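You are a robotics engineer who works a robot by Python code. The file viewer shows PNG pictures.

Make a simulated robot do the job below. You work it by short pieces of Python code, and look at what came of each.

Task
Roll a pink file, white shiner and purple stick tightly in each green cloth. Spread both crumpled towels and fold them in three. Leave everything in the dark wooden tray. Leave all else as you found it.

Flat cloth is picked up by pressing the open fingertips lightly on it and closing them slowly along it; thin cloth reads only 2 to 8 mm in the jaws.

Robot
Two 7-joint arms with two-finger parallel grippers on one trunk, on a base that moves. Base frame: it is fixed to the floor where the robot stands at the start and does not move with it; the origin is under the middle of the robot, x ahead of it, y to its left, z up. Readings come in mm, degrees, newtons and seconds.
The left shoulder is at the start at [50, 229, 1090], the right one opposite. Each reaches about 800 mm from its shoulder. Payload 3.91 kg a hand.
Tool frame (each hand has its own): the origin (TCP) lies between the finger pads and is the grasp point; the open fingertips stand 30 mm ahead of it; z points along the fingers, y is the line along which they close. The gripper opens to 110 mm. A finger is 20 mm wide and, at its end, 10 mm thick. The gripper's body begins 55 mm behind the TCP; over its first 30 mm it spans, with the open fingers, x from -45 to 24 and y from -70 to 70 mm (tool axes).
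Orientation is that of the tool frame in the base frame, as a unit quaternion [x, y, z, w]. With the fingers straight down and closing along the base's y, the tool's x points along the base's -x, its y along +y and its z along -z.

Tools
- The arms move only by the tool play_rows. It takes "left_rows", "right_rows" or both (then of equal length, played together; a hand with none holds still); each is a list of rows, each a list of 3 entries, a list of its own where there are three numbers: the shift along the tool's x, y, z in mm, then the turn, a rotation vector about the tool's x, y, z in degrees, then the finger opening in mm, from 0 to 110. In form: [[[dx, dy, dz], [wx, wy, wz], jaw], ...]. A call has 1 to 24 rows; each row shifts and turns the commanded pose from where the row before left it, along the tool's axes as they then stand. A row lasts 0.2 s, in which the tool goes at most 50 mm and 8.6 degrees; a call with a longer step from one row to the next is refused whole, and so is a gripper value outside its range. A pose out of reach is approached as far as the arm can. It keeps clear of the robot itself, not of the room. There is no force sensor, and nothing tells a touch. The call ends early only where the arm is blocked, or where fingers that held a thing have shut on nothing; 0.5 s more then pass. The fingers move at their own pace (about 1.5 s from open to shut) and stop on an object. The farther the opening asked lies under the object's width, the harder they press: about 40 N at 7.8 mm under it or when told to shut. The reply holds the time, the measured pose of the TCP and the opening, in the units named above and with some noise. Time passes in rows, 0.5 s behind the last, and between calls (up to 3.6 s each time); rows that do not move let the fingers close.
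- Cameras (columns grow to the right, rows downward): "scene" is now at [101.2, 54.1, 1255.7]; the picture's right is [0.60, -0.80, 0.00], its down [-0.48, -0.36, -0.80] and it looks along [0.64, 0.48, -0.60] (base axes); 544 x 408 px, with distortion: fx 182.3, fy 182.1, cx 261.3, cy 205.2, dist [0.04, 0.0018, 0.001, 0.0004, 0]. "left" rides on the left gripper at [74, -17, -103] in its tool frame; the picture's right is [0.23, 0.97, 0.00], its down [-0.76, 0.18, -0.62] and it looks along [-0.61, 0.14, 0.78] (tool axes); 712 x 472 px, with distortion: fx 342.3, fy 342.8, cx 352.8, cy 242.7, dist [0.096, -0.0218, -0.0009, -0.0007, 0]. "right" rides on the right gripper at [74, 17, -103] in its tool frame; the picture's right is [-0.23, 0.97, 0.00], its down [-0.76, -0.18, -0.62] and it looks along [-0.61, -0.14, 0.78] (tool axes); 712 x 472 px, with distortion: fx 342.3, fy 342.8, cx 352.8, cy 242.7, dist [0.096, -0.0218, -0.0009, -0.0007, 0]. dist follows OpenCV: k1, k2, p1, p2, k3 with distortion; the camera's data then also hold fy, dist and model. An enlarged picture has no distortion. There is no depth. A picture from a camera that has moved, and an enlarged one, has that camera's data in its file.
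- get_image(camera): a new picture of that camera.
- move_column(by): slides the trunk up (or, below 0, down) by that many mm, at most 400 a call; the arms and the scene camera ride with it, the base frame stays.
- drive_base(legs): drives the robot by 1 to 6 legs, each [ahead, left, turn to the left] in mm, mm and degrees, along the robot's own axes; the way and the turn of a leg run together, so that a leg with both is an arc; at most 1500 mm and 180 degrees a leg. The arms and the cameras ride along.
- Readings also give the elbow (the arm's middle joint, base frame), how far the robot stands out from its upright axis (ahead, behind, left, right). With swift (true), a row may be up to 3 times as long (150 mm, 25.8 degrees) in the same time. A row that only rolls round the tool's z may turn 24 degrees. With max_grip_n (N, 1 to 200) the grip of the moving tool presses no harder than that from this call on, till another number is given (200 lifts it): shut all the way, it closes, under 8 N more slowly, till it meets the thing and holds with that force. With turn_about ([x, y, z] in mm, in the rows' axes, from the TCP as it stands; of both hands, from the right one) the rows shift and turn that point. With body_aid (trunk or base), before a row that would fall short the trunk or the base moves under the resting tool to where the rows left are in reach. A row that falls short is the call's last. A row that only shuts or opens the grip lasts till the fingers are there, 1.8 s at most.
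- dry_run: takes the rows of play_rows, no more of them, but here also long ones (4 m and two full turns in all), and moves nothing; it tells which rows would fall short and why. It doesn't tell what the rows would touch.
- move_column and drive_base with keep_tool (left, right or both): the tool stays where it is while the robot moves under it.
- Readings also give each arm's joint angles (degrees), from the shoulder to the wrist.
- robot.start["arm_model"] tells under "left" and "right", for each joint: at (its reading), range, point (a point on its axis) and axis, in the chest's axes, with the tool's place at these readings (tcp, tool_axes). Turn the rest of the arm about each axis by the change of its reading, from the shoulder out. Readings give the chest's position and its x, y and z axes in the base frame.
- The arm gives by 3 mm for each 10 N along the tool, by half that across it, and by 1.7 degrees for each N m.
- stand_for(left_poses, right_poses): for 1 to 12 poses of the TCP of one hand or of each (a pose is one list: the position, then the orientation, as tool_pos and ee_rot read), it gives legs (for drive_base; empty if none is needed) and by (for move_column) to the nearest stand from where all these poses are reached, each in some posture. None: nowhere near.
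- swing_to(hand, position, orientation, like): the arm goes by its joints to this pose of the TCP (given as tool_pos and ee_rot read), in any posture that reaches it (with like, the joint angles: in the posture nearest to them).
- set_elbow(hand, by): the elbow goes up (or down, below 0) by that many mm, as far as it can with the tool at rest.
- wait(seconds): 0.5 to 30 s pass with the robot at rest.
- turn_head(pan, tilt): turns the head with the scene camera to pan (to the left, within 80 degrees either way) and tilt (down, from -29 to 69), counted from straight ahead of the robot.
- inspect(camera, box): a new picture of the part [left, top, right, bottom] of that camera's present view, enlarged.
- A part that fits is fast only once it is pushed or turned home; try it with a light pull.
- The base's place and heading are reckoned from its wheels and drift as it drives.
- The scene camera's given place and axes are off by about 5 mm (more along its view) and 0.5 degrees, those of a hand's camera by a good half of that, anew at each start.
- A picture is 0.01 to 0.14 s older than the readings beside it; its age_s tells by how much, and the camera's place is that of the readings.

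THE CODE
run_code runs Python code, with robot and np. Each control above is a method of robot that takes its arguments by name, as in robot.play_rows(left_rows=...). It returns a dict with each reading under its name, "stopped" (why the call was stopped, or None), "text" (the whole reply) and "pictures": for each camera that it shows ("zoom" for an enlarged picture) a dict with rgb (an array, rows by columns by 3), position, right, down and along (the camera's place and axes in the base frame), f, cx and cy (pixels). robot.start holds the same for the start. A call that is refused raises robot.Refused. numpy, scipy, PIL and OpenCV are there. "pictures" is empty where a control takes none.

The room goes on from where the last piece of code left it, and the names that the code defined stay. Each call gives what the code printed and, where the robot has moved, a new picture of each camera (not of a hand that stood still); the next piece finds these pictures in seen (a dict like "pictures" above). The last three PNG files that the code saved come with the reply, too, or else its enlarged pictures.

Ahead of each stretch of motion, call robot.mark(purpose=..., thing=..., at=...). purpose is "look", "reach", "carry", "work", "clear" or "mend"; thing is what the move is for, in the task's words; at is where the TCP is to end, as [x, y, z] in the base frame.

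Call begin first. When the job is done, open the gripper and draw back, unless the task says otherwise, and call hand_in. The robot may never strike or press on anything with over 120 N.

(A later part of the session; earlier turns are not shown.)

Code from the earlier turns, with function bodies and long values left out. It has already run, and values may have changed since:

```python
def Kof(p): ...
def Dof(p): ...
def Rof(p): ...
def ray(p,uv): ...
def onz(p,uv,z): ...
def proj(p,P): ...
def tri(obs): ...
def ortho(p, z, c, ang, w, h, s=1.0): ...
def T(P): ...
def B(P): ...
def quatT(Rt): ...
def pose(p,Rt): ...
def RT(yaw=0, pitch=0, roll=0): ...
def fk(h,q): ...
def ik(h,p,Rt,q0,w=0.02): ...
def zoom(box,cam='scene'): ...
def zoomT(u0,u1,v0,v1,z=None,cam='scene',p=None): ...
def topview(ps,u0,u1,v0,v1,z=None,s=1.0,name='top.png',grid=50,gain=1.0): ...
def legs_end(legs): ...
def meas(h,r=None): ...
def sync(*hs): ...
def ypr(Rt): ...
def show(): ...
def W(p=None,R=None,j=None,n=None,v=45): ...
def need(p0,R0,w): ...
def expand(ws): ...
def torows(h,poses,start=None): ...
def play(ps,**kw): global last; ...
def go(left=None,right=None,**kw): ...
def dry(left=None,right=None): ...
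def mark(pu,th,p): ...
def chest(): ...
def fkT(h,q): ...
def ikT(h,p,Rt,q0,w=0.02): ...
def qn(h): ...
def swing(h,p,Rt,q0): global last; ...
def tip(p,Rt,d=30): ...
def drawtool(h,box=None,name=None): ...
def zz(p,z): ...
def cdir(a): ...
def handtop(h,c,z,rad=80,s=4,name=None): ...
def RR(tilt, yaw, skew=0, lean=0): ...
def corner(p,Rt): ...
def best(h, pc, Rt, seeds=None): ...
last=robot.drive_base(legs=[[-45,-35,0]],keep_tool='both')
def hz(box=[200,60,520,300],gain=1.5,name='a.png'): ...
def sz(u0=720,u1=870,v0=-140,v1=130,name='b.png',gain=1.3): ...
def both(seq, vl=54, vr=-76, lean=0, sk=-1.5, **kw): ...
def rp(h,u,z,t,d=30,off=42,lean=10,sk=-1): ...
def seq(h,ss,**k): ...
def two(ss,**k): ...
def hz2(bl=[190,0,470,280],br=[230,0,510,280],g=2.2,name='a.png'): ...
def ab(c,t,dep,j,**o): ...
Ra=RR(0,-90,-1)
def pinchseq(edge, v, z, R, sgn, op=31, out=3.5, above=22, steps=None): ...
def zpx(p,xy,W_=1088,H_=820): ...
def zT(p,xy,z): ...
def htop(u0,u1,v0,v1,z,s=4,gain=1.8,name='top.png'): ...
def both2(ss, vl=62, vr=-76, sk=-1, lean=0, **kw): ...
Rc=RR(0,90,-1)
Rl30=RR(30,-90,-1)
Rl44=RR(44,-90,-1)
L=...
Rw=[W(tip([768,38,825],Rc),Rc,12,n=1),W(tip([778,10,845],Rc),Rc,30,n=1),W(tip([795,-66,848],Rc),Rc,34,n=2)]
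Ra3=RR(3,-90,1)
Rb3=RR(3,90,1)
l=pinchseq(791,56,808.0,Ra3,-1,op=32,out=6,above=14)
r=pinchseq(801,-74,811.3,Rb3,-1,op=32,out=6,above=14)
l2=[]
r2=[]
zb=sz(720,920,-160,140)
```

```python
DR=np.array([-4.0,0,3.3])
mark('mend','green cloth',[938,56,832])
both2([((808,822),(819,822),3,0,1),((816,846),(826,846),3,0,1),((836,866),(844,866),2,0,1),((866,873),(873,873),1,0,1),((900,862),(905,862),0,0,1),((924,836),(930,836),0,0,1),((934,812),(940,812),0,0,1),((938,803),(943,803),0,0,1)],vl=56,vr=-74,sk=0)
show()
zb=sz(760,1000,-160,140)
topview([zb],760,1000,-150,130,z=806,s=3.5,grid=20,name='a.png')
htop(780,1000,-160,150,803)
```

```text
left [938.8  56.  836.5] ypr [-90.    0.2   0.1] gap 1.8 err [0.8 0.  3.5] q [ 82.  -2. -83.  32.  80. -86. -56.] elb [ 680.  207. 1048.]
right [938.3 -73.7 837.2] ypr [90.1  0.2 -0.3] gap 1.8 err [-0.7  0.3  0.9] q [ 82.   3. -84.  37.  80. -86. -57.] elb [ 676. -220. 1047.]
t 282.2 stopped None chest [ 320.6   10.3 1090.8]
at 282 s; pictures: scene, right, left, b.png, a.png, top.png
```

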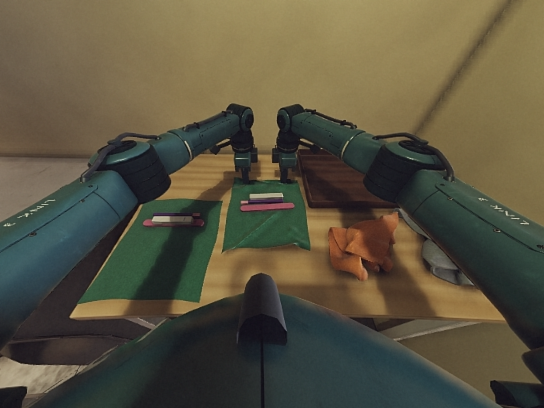

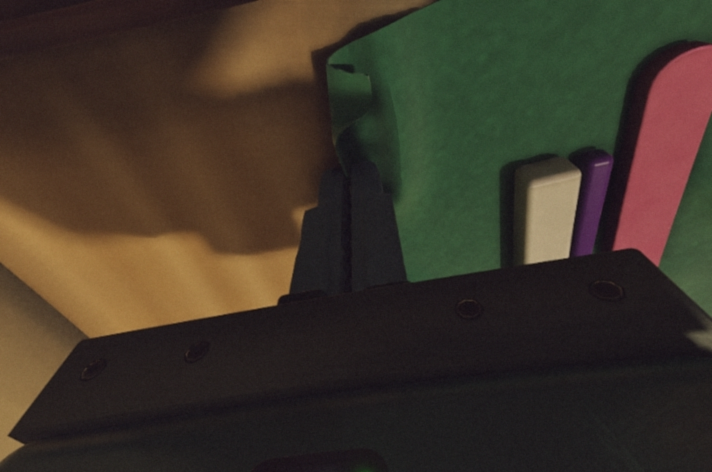

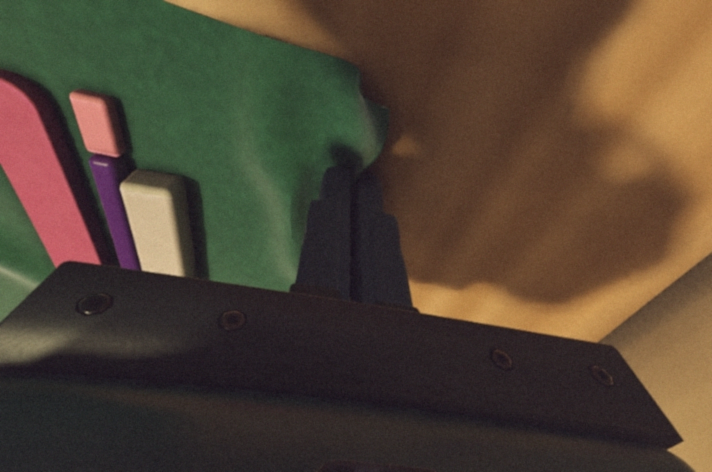

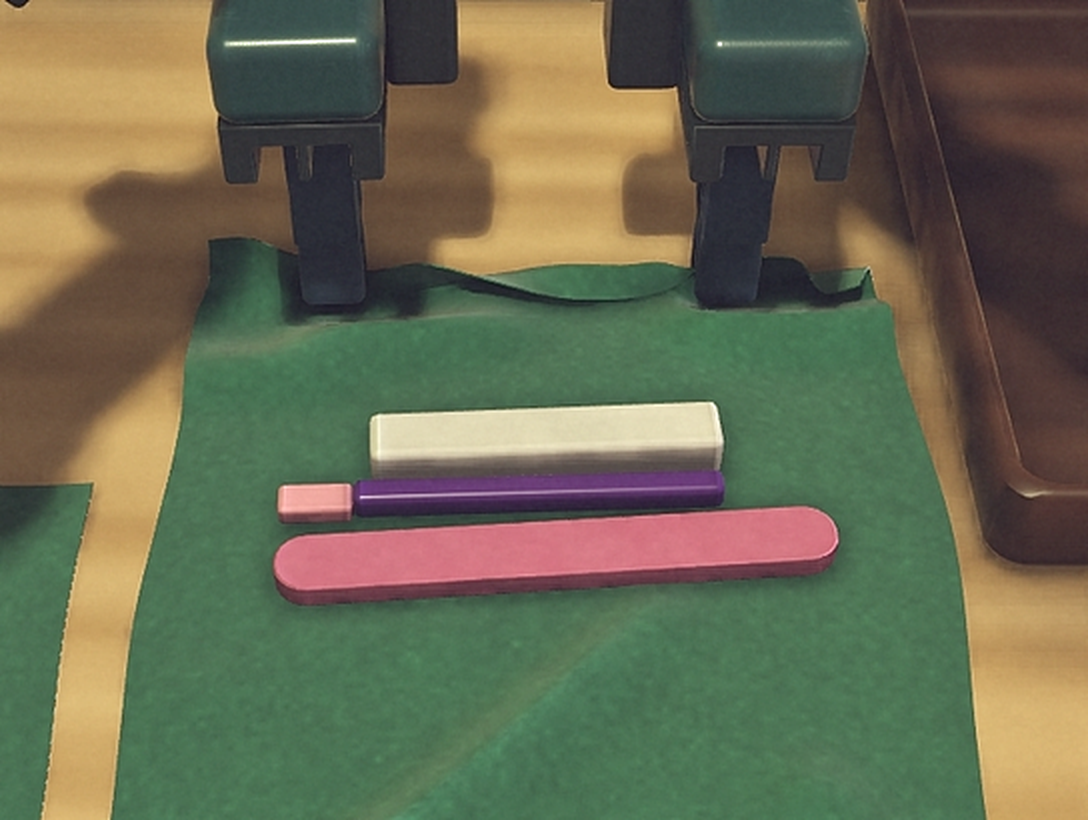

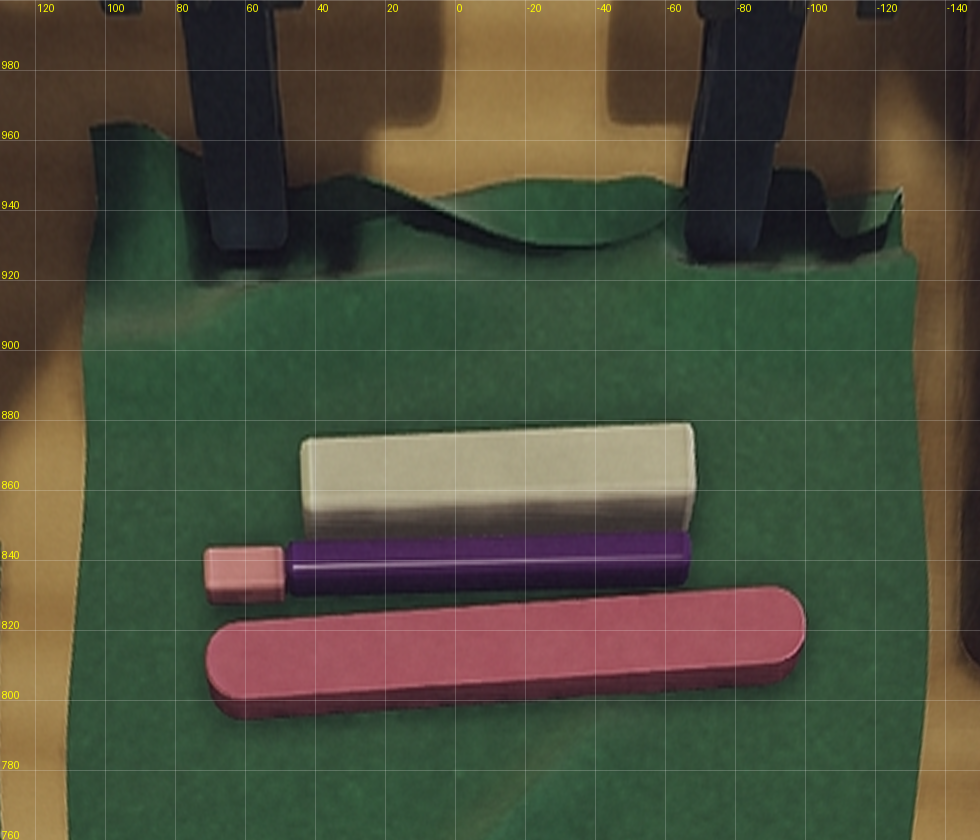

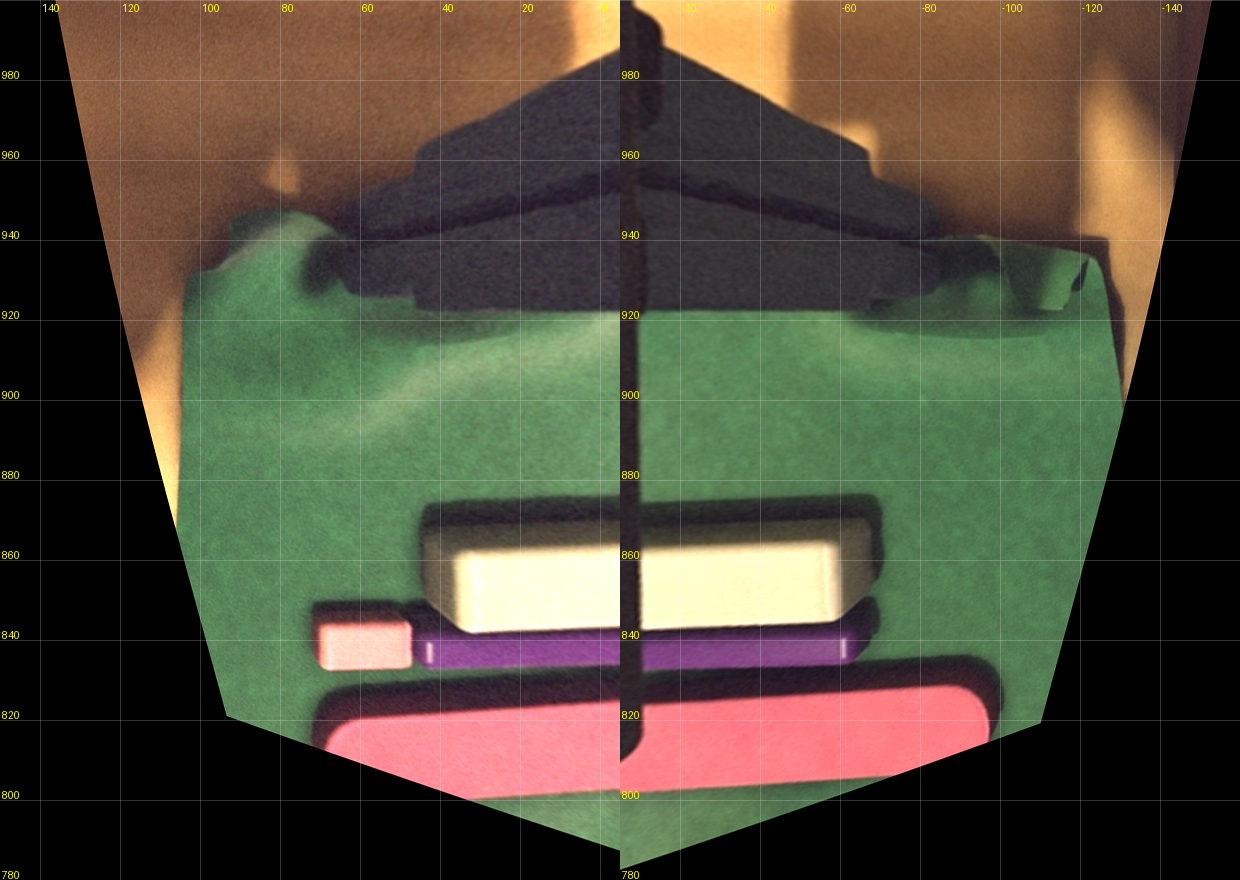

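```python
R0l=RR(0,-90,0);Rfl=RR(0,-90,3.5)
mark('mend','pink file',[810,22,845])
go(left=[W(j=20,n=2),W(tip([938,56,836],R0l),R0l,22,n=1),W(tip([880,40,845],Rfl),Rfl,30,n=2),W(tip([818,24,835],Rfl),Rfl,30,n=2),W(tip([810,22,815],Rfl),Rfl,30,n=1)])
show()
handtop('left',(825,22),807.5,rad=60,s=7,name='a.png')
zb=sz(760,1000,-160,140)
```

```text
left [811.1  22.7 845.6] ypr [-86.7   0.3  -0. ] gap 29.9 err [1.1 0.7 0.6] q [ 80.  14. -85.  81.  80. -90. -20.] elb [ 675.  291. 1037.]
right [938.5 -73.8 836.9] ypr [90.1  0.2 -0.3] gap 1.8 err [-0.5  0.2  0.6] q [ 82.   3. -84.  37.  80. -86. -57.] elb [ 677. -221. 1047.]
t 284.8 stopped None chest [ 320.9   10.3 1090.2]
at 285 s; pictures: scene, left, a.png, b.png
```

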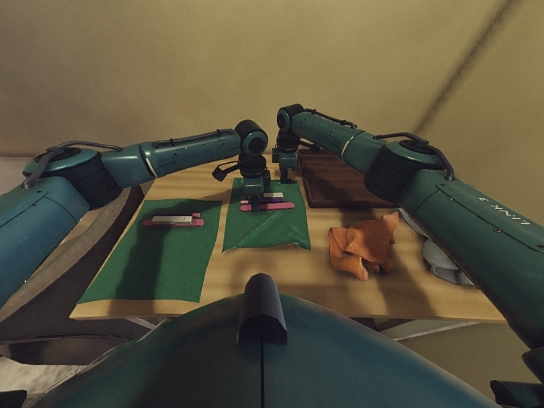

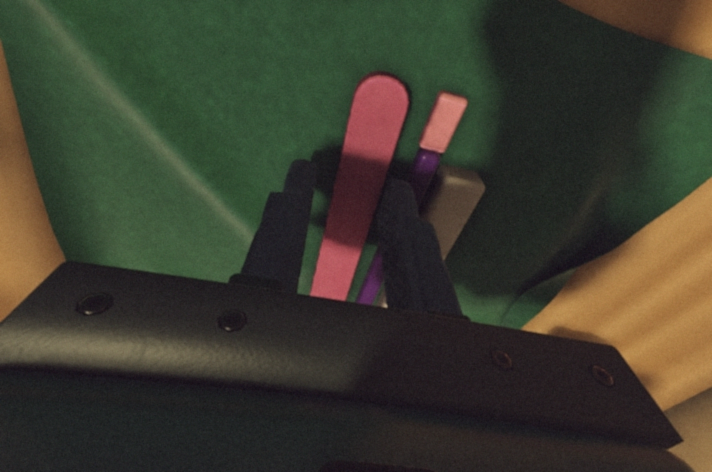

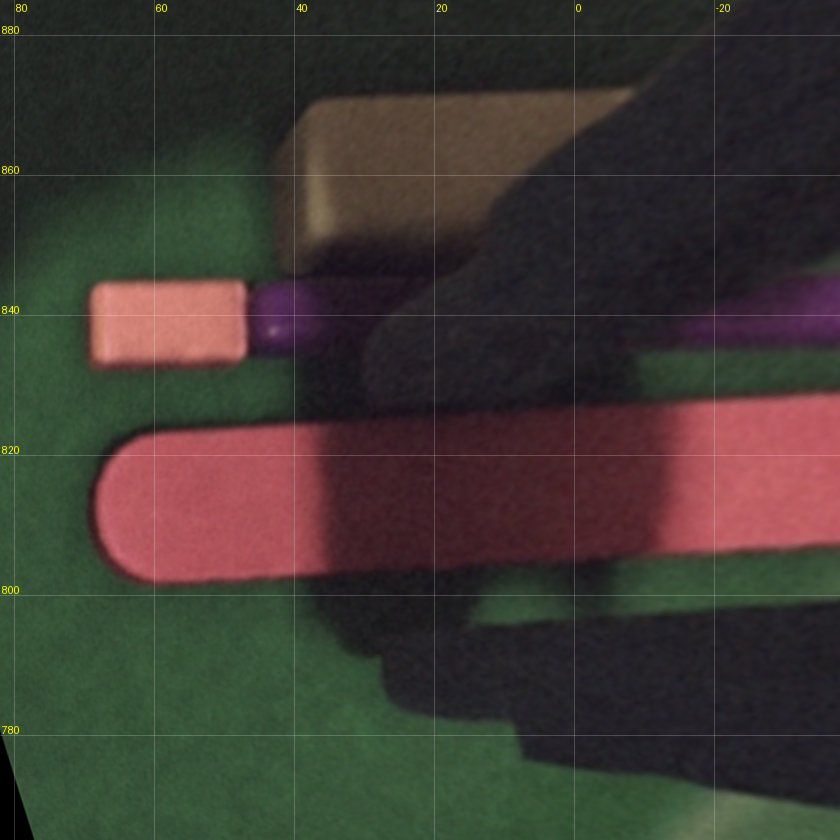

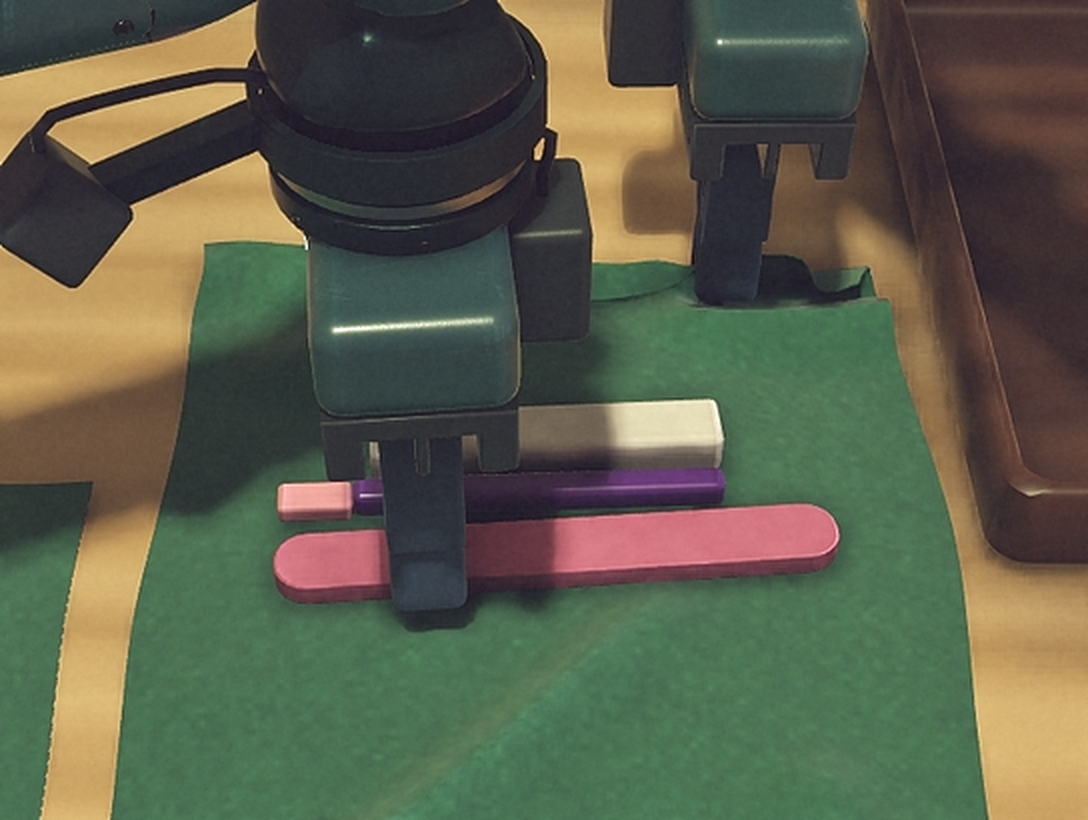

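```python
Rfl2=RR(0,-90,1.7)
go(left=[W(tip([809.5,22,808],Rfl),Rfl,30,n=1),W(tip([809.5,22,800.8],Rfl),Rfl,30,n=2),W(tip([811,22,800.8],Rfl),Rfl,10,n=4)],max_grip_n=12)
show()
if 19<last['left_finger_gap']<24:
    mark('mend','pink file',[858,25,846])
    L=[W(tip([812,22,812],Rfl),Rfl,10,n=1),W(tip([822,23,824],Rfl2),Rfl2,10,n=1),W(tip([850,25,824],Rfl2),Rfl2,10,n=1),W(tip([858,25,821],Rfl2),Rfl2,10,n=1)]
    dry(L); go(left=L); show()
handtop('left',(850,22),815,rad=60,s=7,name='a.png')
zb=sz(760,1000,-160,140)
```

```text
left [812.2  22.2 831.4] ypr [-86.3  -0.3   0. ] gap 21.3 err [1.2 0.2 0.6] q [ 79.  14. -87.  80.  80. -88. -20.] elb [ 675.  289. 1034.]
right [938.5 -73.8 836.9] ypr [90.1  0.2 -0.3] gap 1.8 err [-0.5  0.2  0.6] q [ 82.   3. -84.  37.  80. -87. -57.] elb [ 677. -221. 1047.]
t 287.6 stopped None chest [ 320.9   10.3 1090. ]
every row is in reach
left [859.4  25.  851.7] ypr [-88.2  -0.2  -0.1] gap 21.3 err [1.4 0.  0.7] q [ 82.   9. -85.  66.  81. -90. -31.] elb [ 681.  266. 1046.]
right [938.6 -73.7 836.9] ypr [90.1  0.2 -0.3] gap 1.8 err [-0.4  0.3  0.6] q [ 82.   3. -84.  37.  80. -87. -57.] elb [ 677. -221. 1047.]
t 288.8 stopped None chest [ 320.9   10.3 1090. ]
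at 289 s; pictures: scene, left, a.png, b.png
```

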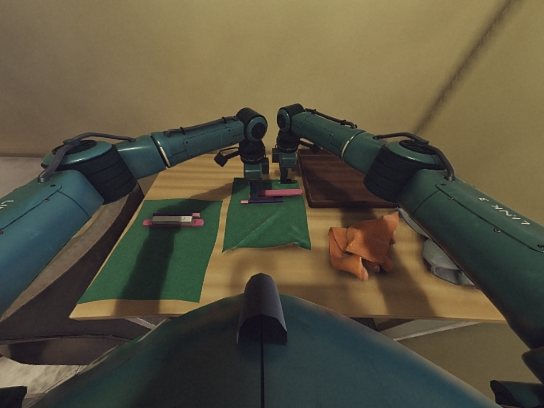

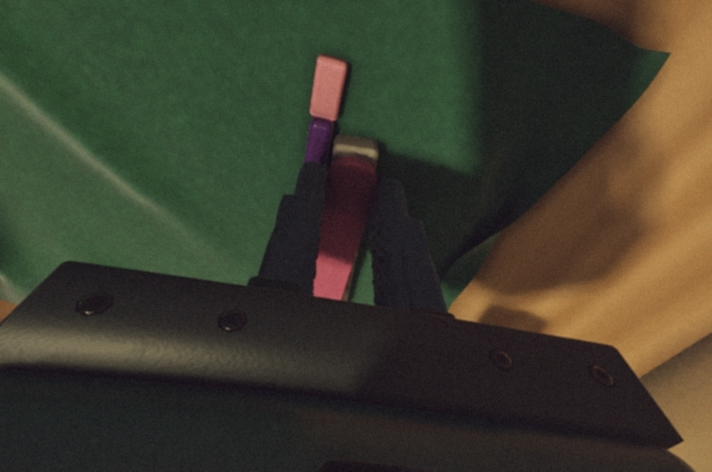

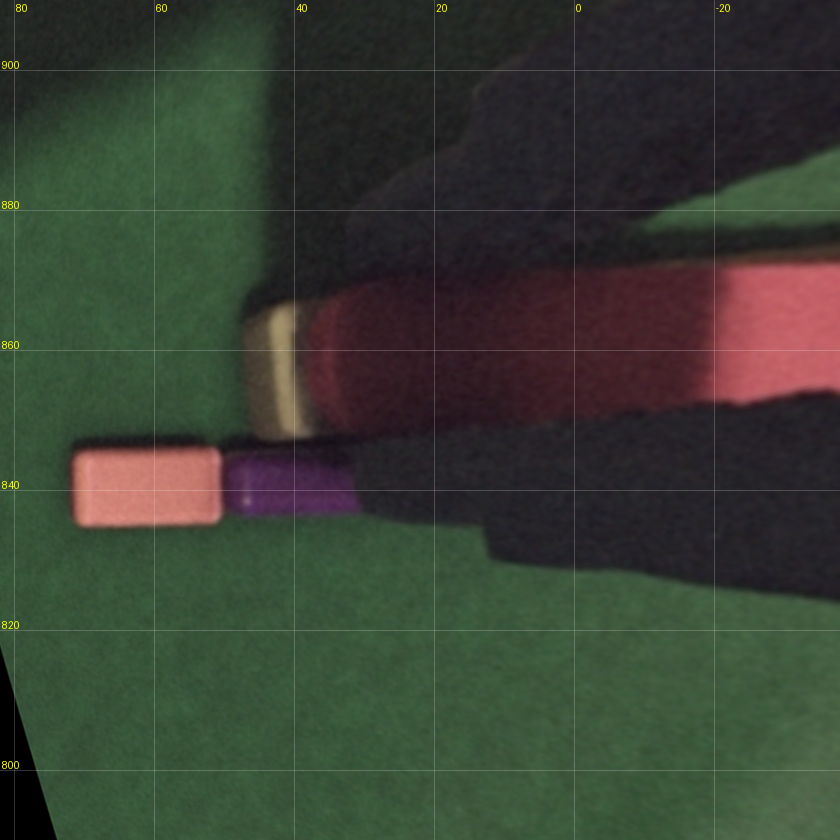

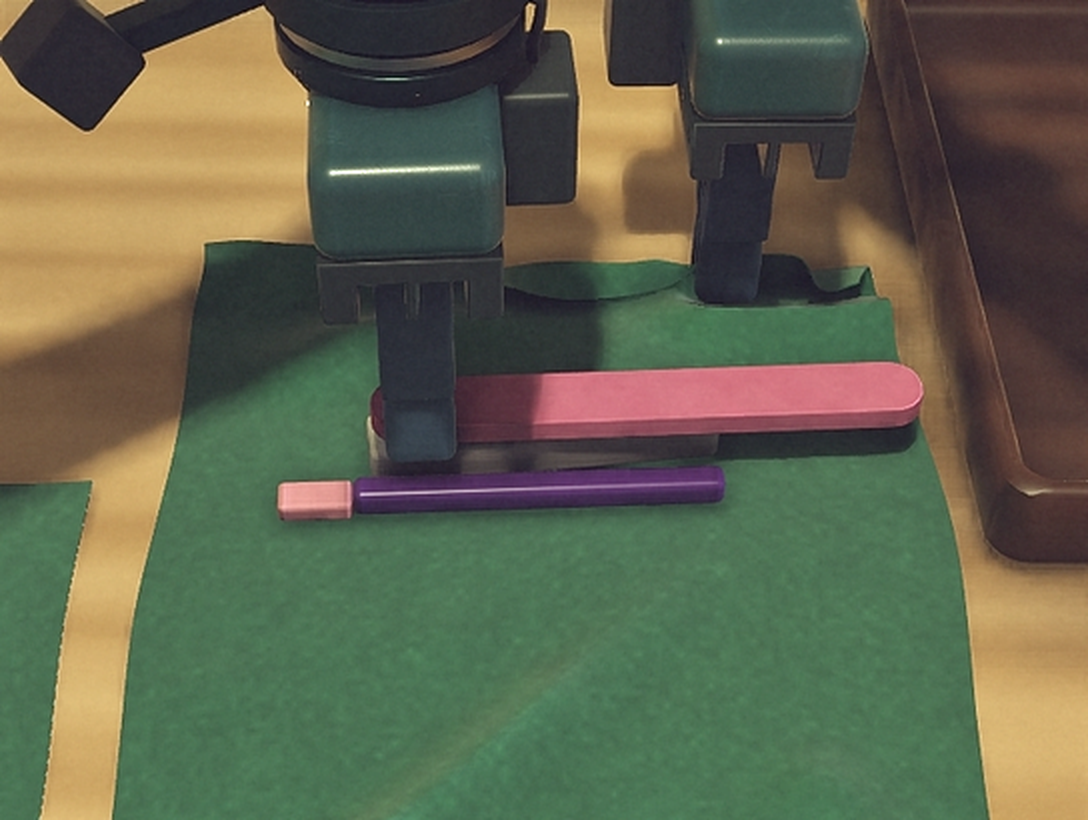

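```python
Rfl3=RR(0,-90,2.5)
mark('mend','pink file',[858,61,851])
go(left=[W(tip([857,61,821],Rfl3),Rfl3,10,n=3)]); show()
handtop('left',(850,40),815,rad=60,s=7,name='a.png')
zb=sz(760,1000,-160,140)
topview([zb],780,940,-150,130,z=812,s=3.5,grid=20,name='top.png')
```

```text
left [857.7  61.8 851.3] ypr [-87.6   0.3  -0. ] gap 21.3 err [0.7 0.8 0.3] q [ 81.  16. -84.  72.  81. -90. -32.] elb [ 675.  301. 1044.]
right [938.5 -73.8 836.9] ypr [90.1  0.2 -0.3] gap 1.8 err [-0.5  0.2  0.6] q [ 82.   3. -84.  37.  80. -87. -57.] elb [ 677. -221. 1047.]
t 289.9 stopped None chest [ 320.8   10.3 1090. ]
at 290 s; pictures: scene, left, a.png, b.png, top.png
```

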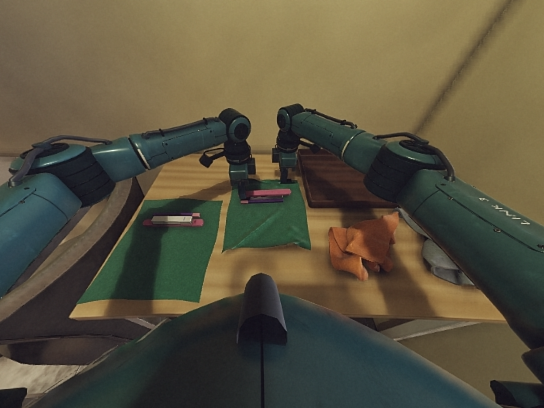

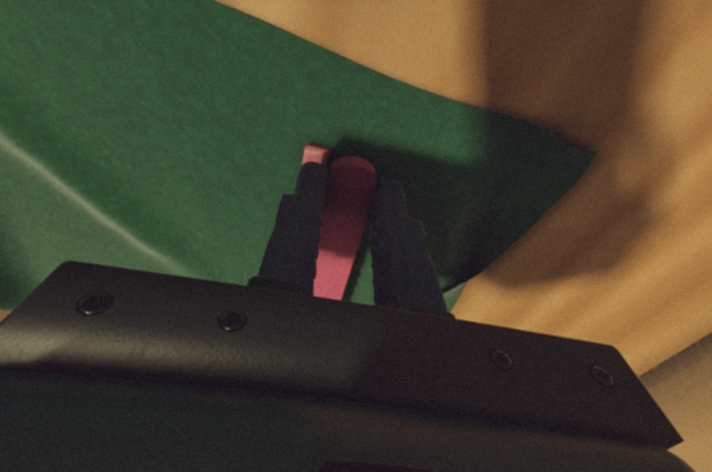

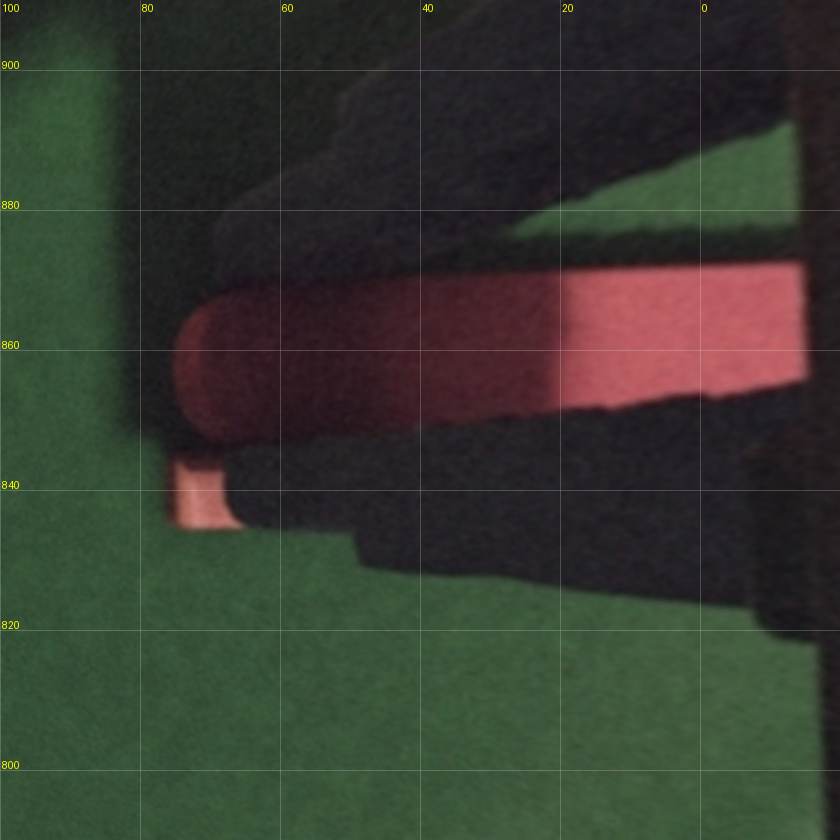

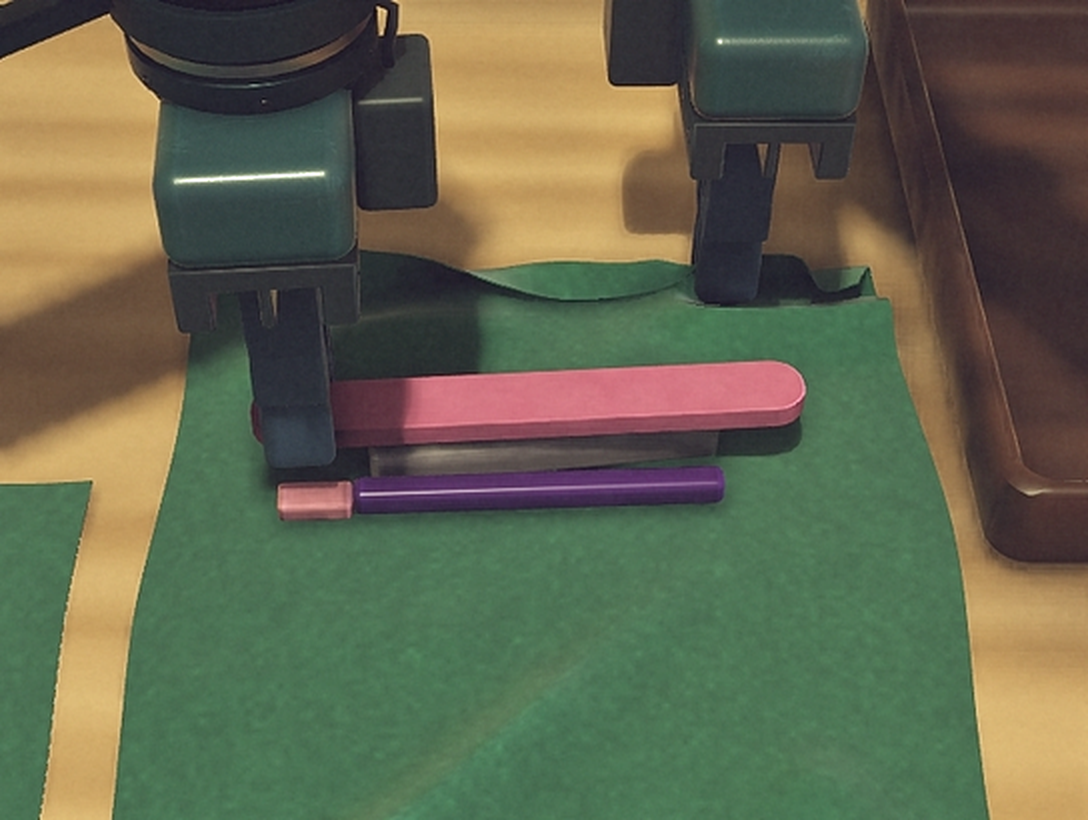

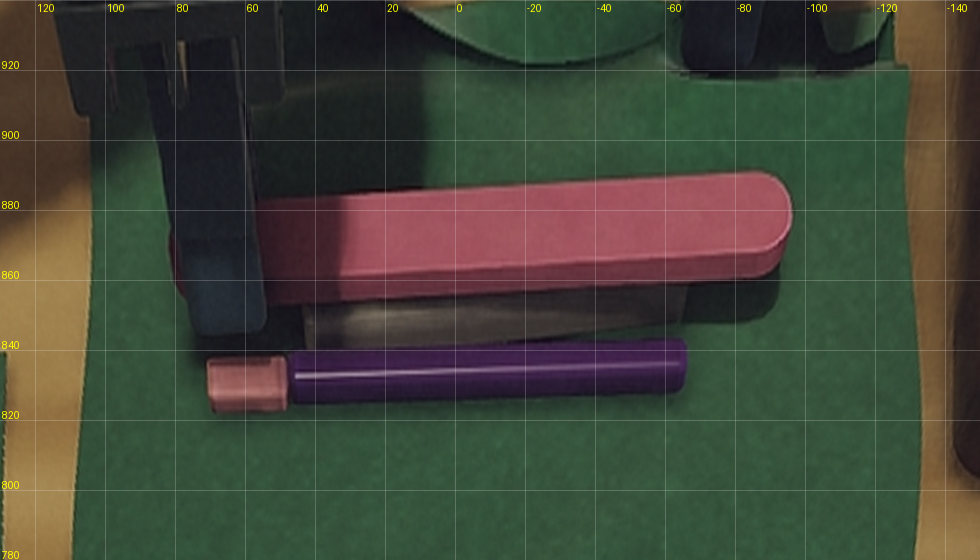

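```python
Rfl4=RR(0,-90,5);Rq=RR(0,-90,2);Rq2=RR(0,-90,-1.2)
mark('mend','pink file',[859,57,846])
go(left=[W(tip([859,57,818],Rfl4),Rfl4,10,n=1),W(tip([859,57,815.6],Rfl4),Rfl4,10,n=1),W(n=1),W(j=40,n=3)])
handtop('left',(850,30),818,rad=60,s=7,name='top.png')
mark('mend','file, shiner and stick',[851,22,831])
go(left=[W(tip([853,48,816],Rq),Rq,50,n=2),W(tip([853,22,812],Rq),Rq,50,n=2),W(tip([853,22,801],Rq),Rq,50,n=1)])
show()
handtop('left',(850,22),815,rad=60,s=7,name='a.png')
zb=sz(760,1000,-160,140)
```

```text
left [854.   22.3 831.8] ypr [-88.    0.3  -0. ] gap 50.4 err [1.  0.3 0.8] q [ 80.  10. -86.  67.  80. -88. -30.] elb [ 679.  267. 1037.]
right [938.5 -73.8 837.1] ypr [90.1  0.2 -0.3] gap 1.8 err [-0.5  0.2  0.8] q [ 82.   3. -84.  37.  80. -87. -57.] elb [ 677. -221. 1047.]
t 292.9 stopped None chest [ 321.    10.4 1089.7]
at 293 s; pictures: scene, left, top.png, a.png, b.png
```

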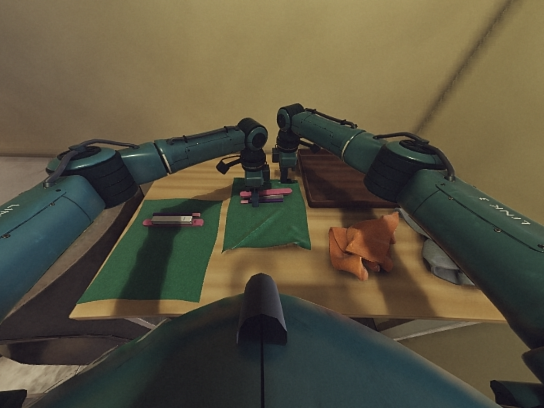

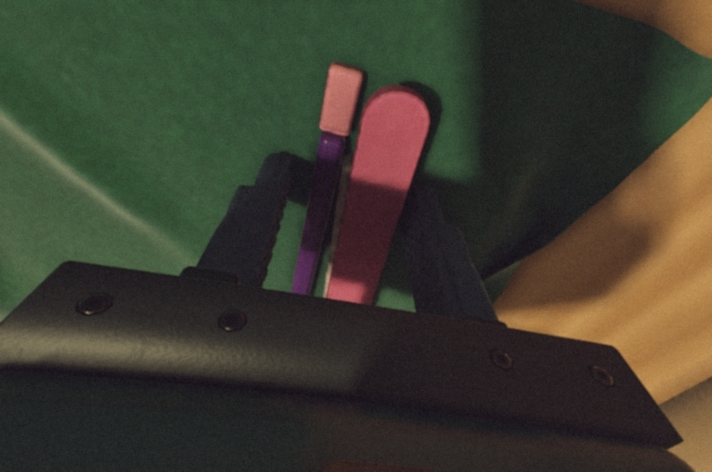

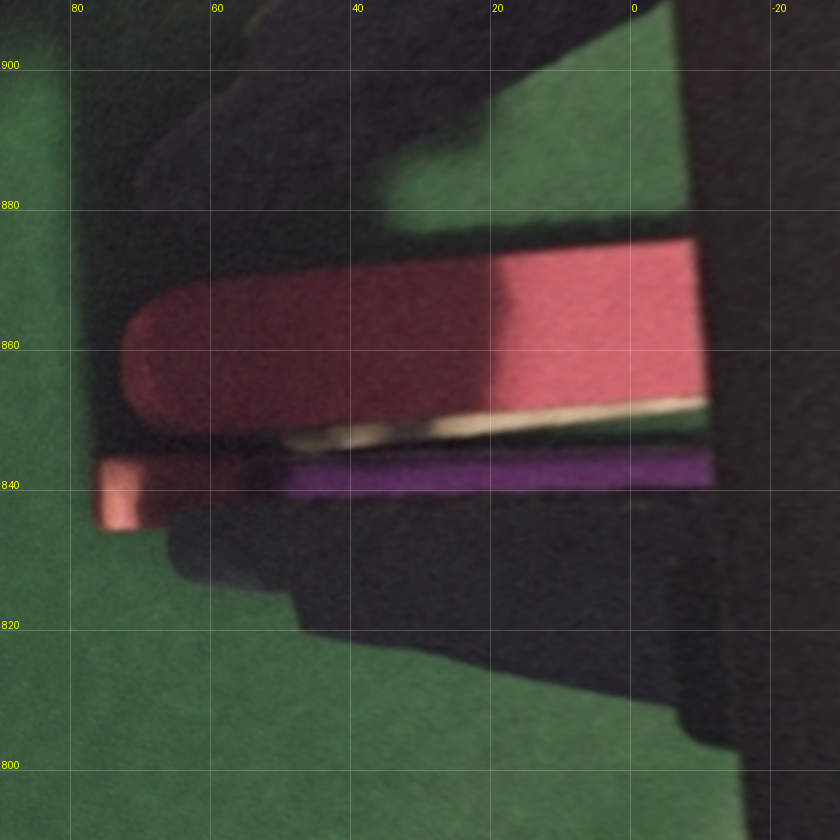

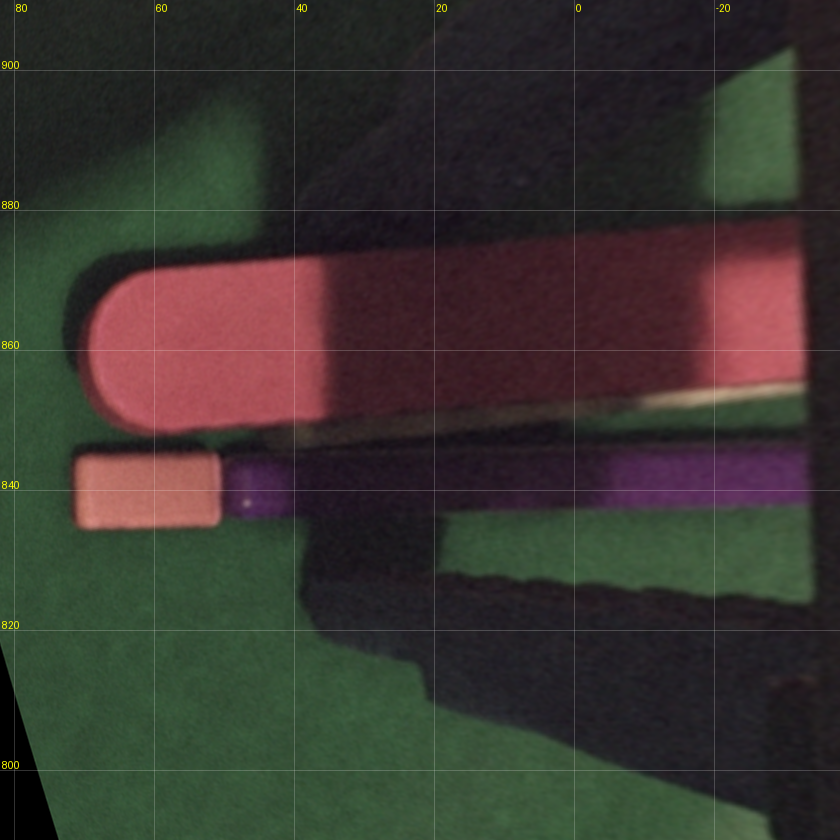

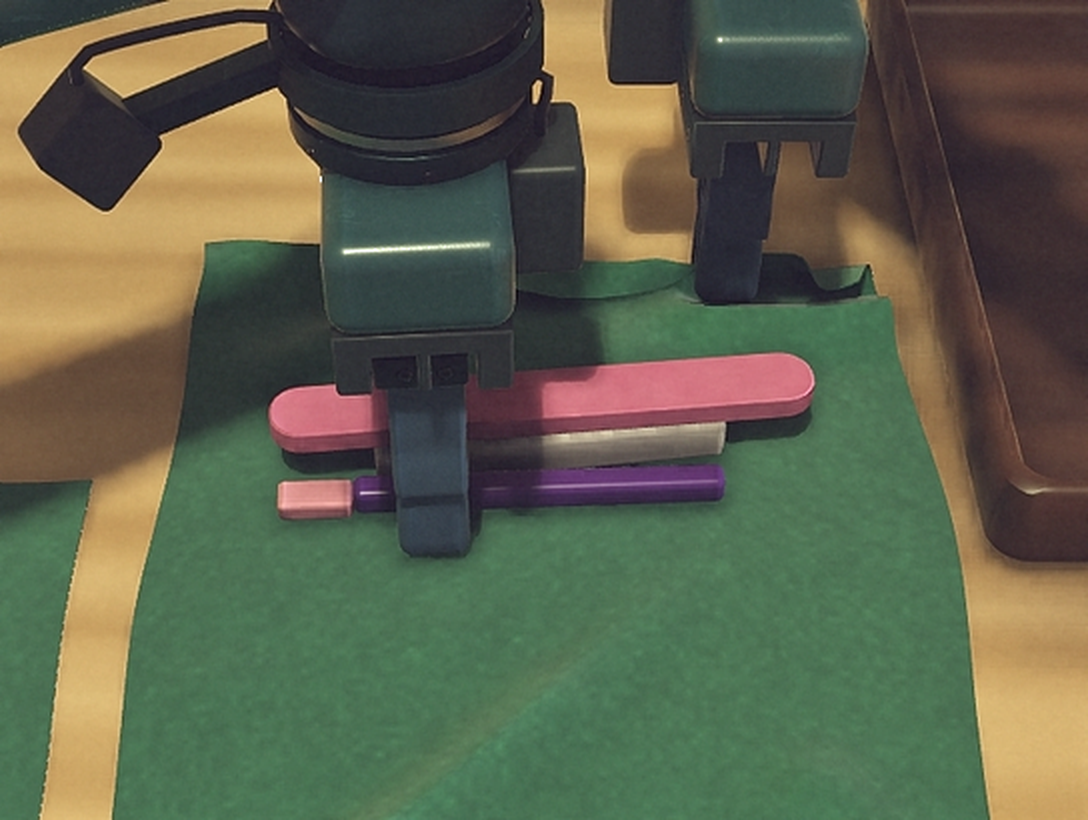

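```python
go(left=[W(tip([852,22,801],Rq),Rq,42,n=1),W(tip([851,22,801],Rq2),Rq2,35,n=1),W(tip([850,22,801],Rq2),Rq2,26,n=3),W(n=2)],max_grip_n=6)
show()
mark('reach','green cloth',[935,56,860])
go(left=[W(j=42,n=2),W(tip([850,24,832],Rq2),Rq2,42,n=1),W(tip([900,48,838],Ra),Ra,32,n=2),W(tip([938,56,826],Ra),Ra,32,n=1)])
show()
handtop('left',(915,56),802,rad=70,s=6,name='a.png')
zb=sz(760,1000,-160,140)
topview([zb],780,1000,-150,130,z=806,s=3.5,grid=20,name='top.png')
```

```text
left [851.   22.7 830.9] ypr [-91.1   0.3   0. ] gap 29.6 err [ 1.   0.7 -0.1] q [ 80.  10. -86.  68.  80. -88. -32.] elb [ 678.  269. 1036.]
right [938.6 -73.7 836.9] ypr [90.1  0.2 -0.3] gap 1.8 err [-0.4  0.3  0.6] q [ 82.   3. -84.  37.  80. -87. -57.] elb [ 677. -221. 1047.]
t 295.5 stopped None chest [ 321.1   10.4 1089.7]
left [938.9  56.2 856.8] ypr [-91.1   0.2  -0.1] gap 32.5 err [0.9 0.2 0.8] q [ 84.  -1. -83.  33.  81. -88. -56.] elb [ 681.  211. 1057.]
right [938.4 -73.7 837.1] ypr [90.1  0.  -0.3] gap 1.8 err [-0.6  0.3  0.8] q [ 82.   3. -84.  37.  80. -87. -57.] elb [ 677. -221. 1047.]
t 297.5 stopped None chest [ 320.9   10.4 1089.7]
at 298 s; pictures: scene, left, a.png, b.png, top.png
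```

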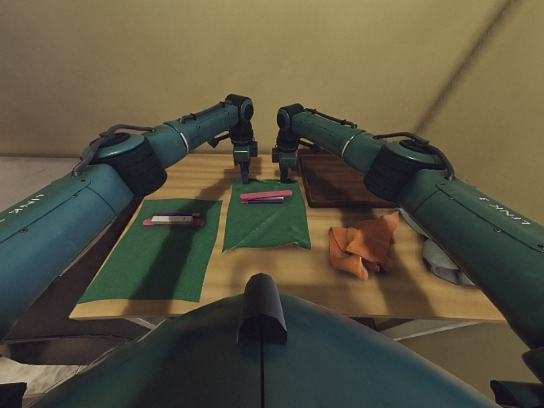

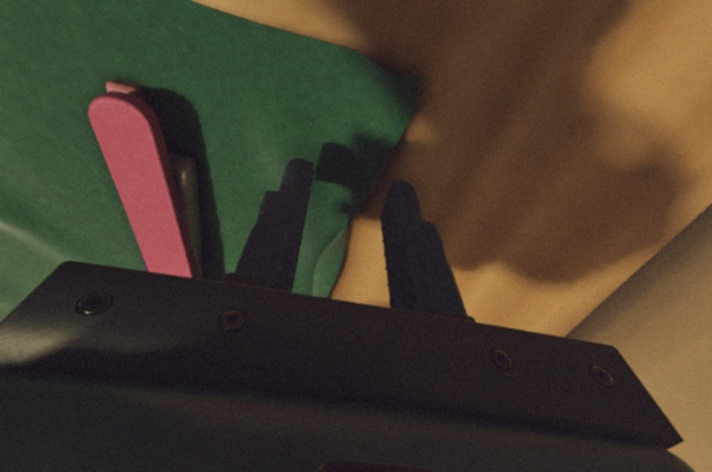

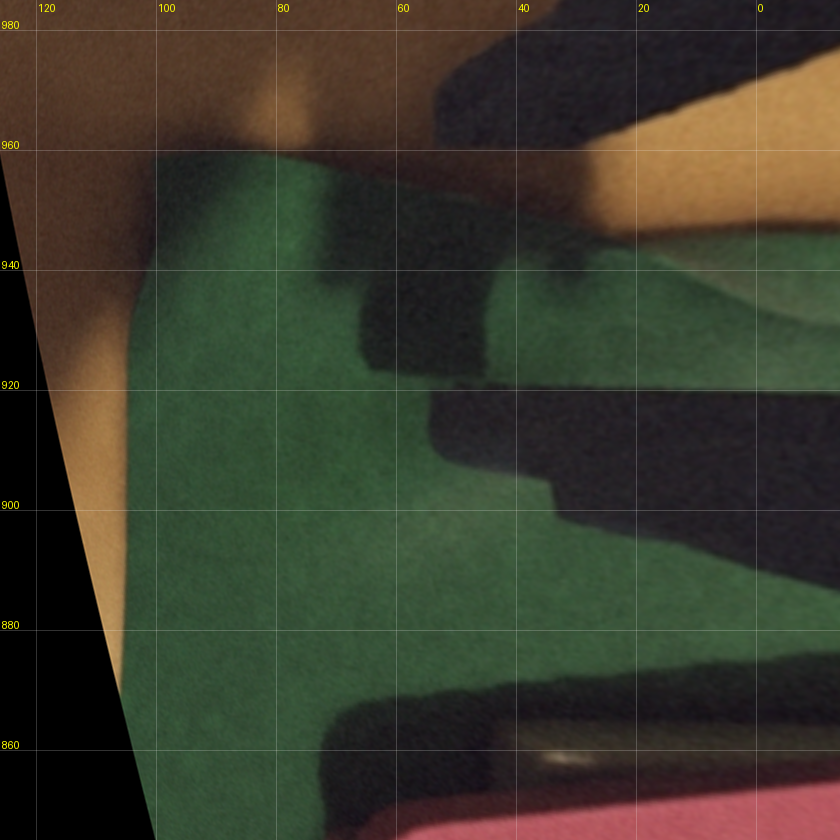

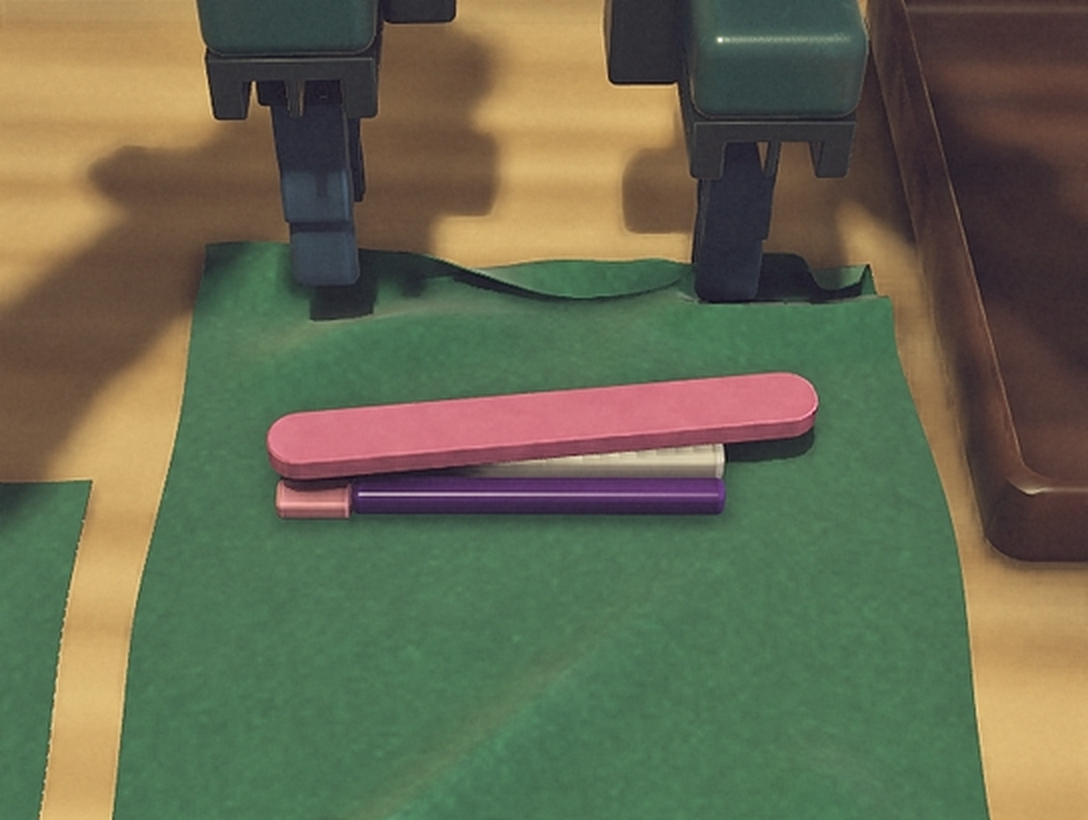

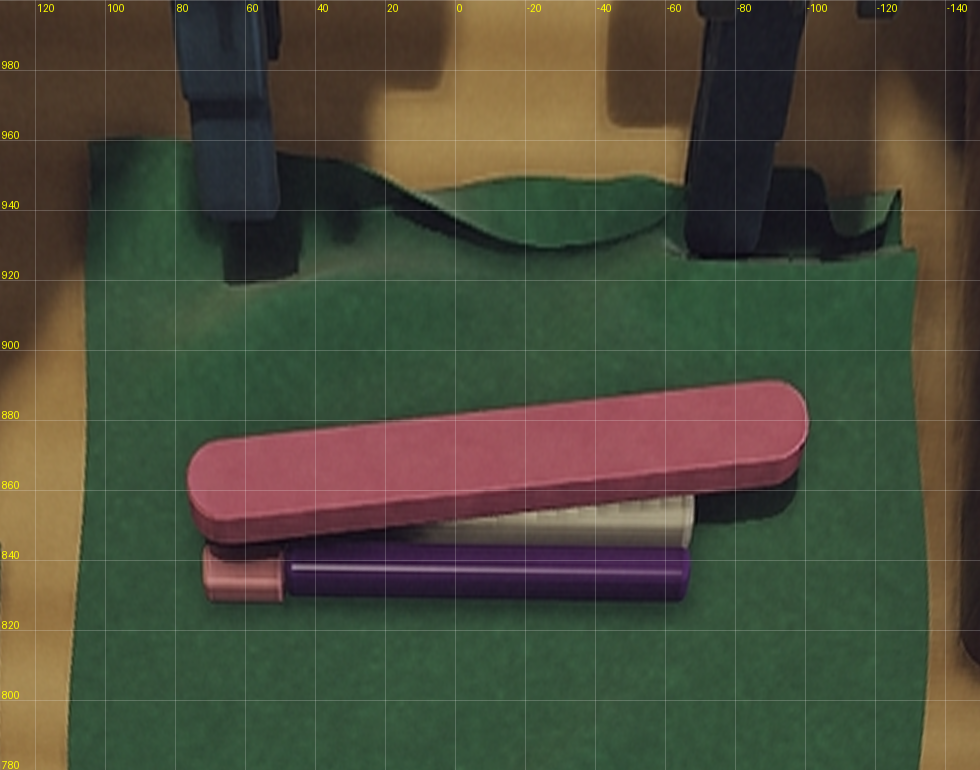

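```python
Rq5=RR(0,-90,4)
mark('mend','pink file',[855,22,846])
go(left=[W(tip([880,32,836],Rq5),Rq5,38,n=2),W(tip([854.5,22,830],Rq5),Rq5,38,n=1),W(tip([854.5,22,816],Rq5),Rq5,38,n=1),W(j=27,n=1),W(j=14,n=2),W(tip([855,22,816.3],Rq2),Rq2,14,n=2)],max_grip_n=6)
show()
mark('reach','green cloth',[942,56,850])
go(left=[W(j=36,n=2),W(tip([855,24,834],Rq2),Rq2,36,n=1),W(tip([905,48,838],Ra),Ra,32,n=2),W(tip([941,56,820],Ra),Ra,32,n=1)])
show()
handtop('left',(915,56),806,rad=70,s=6,name='a.png')
zb=sz(760,1000,-160,140)
topview([zb],780,1000,-150,130,z=806,s=3.5,grid=20,name='top.png')
```

```text
left [856.2  22.4 846.7] ypr [-91.2   0.3   0. ] gap 21.3 err [1.2 0.4 0.4] q [ 81.   9. -86.  67.  81. -89. -33.] elb [ 680.  266. 1045.]
right [938.5 -73.8 836.9] ypr [90.1  0.2 -0.3] gap 1.8 err [-0.5  0.2  0.6] q [ 82.   3. -84.  37.  80. -87. -57.] elb [ 677. -221. 1047.]
t 301.1 stopped None chest [ 321.1   10.4 1090. ]
left [941.9  55.9 850.2] ypr [-91.3   0.1  -0.2] gap 33.3 err [ 0.9 -0.1  0.2] q [ 83.  -2. -83.  30.  81. -88. -58.] elb [ 679.  202. 1056.]
right [938.5 -73.8 837. ] ypr [90.1  0.  -0.3] gap 1.8 err [-0.5  0.2  0.7] q [ 82.   3. -84.  37.  80. -87. -57.] elb [ 677. -221. 1047.]
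t 303.1 stopped None chest [ 321.    10.5 1090. ]
at 303 s; pictures: scene, left, a.png, b.png, top.png
```

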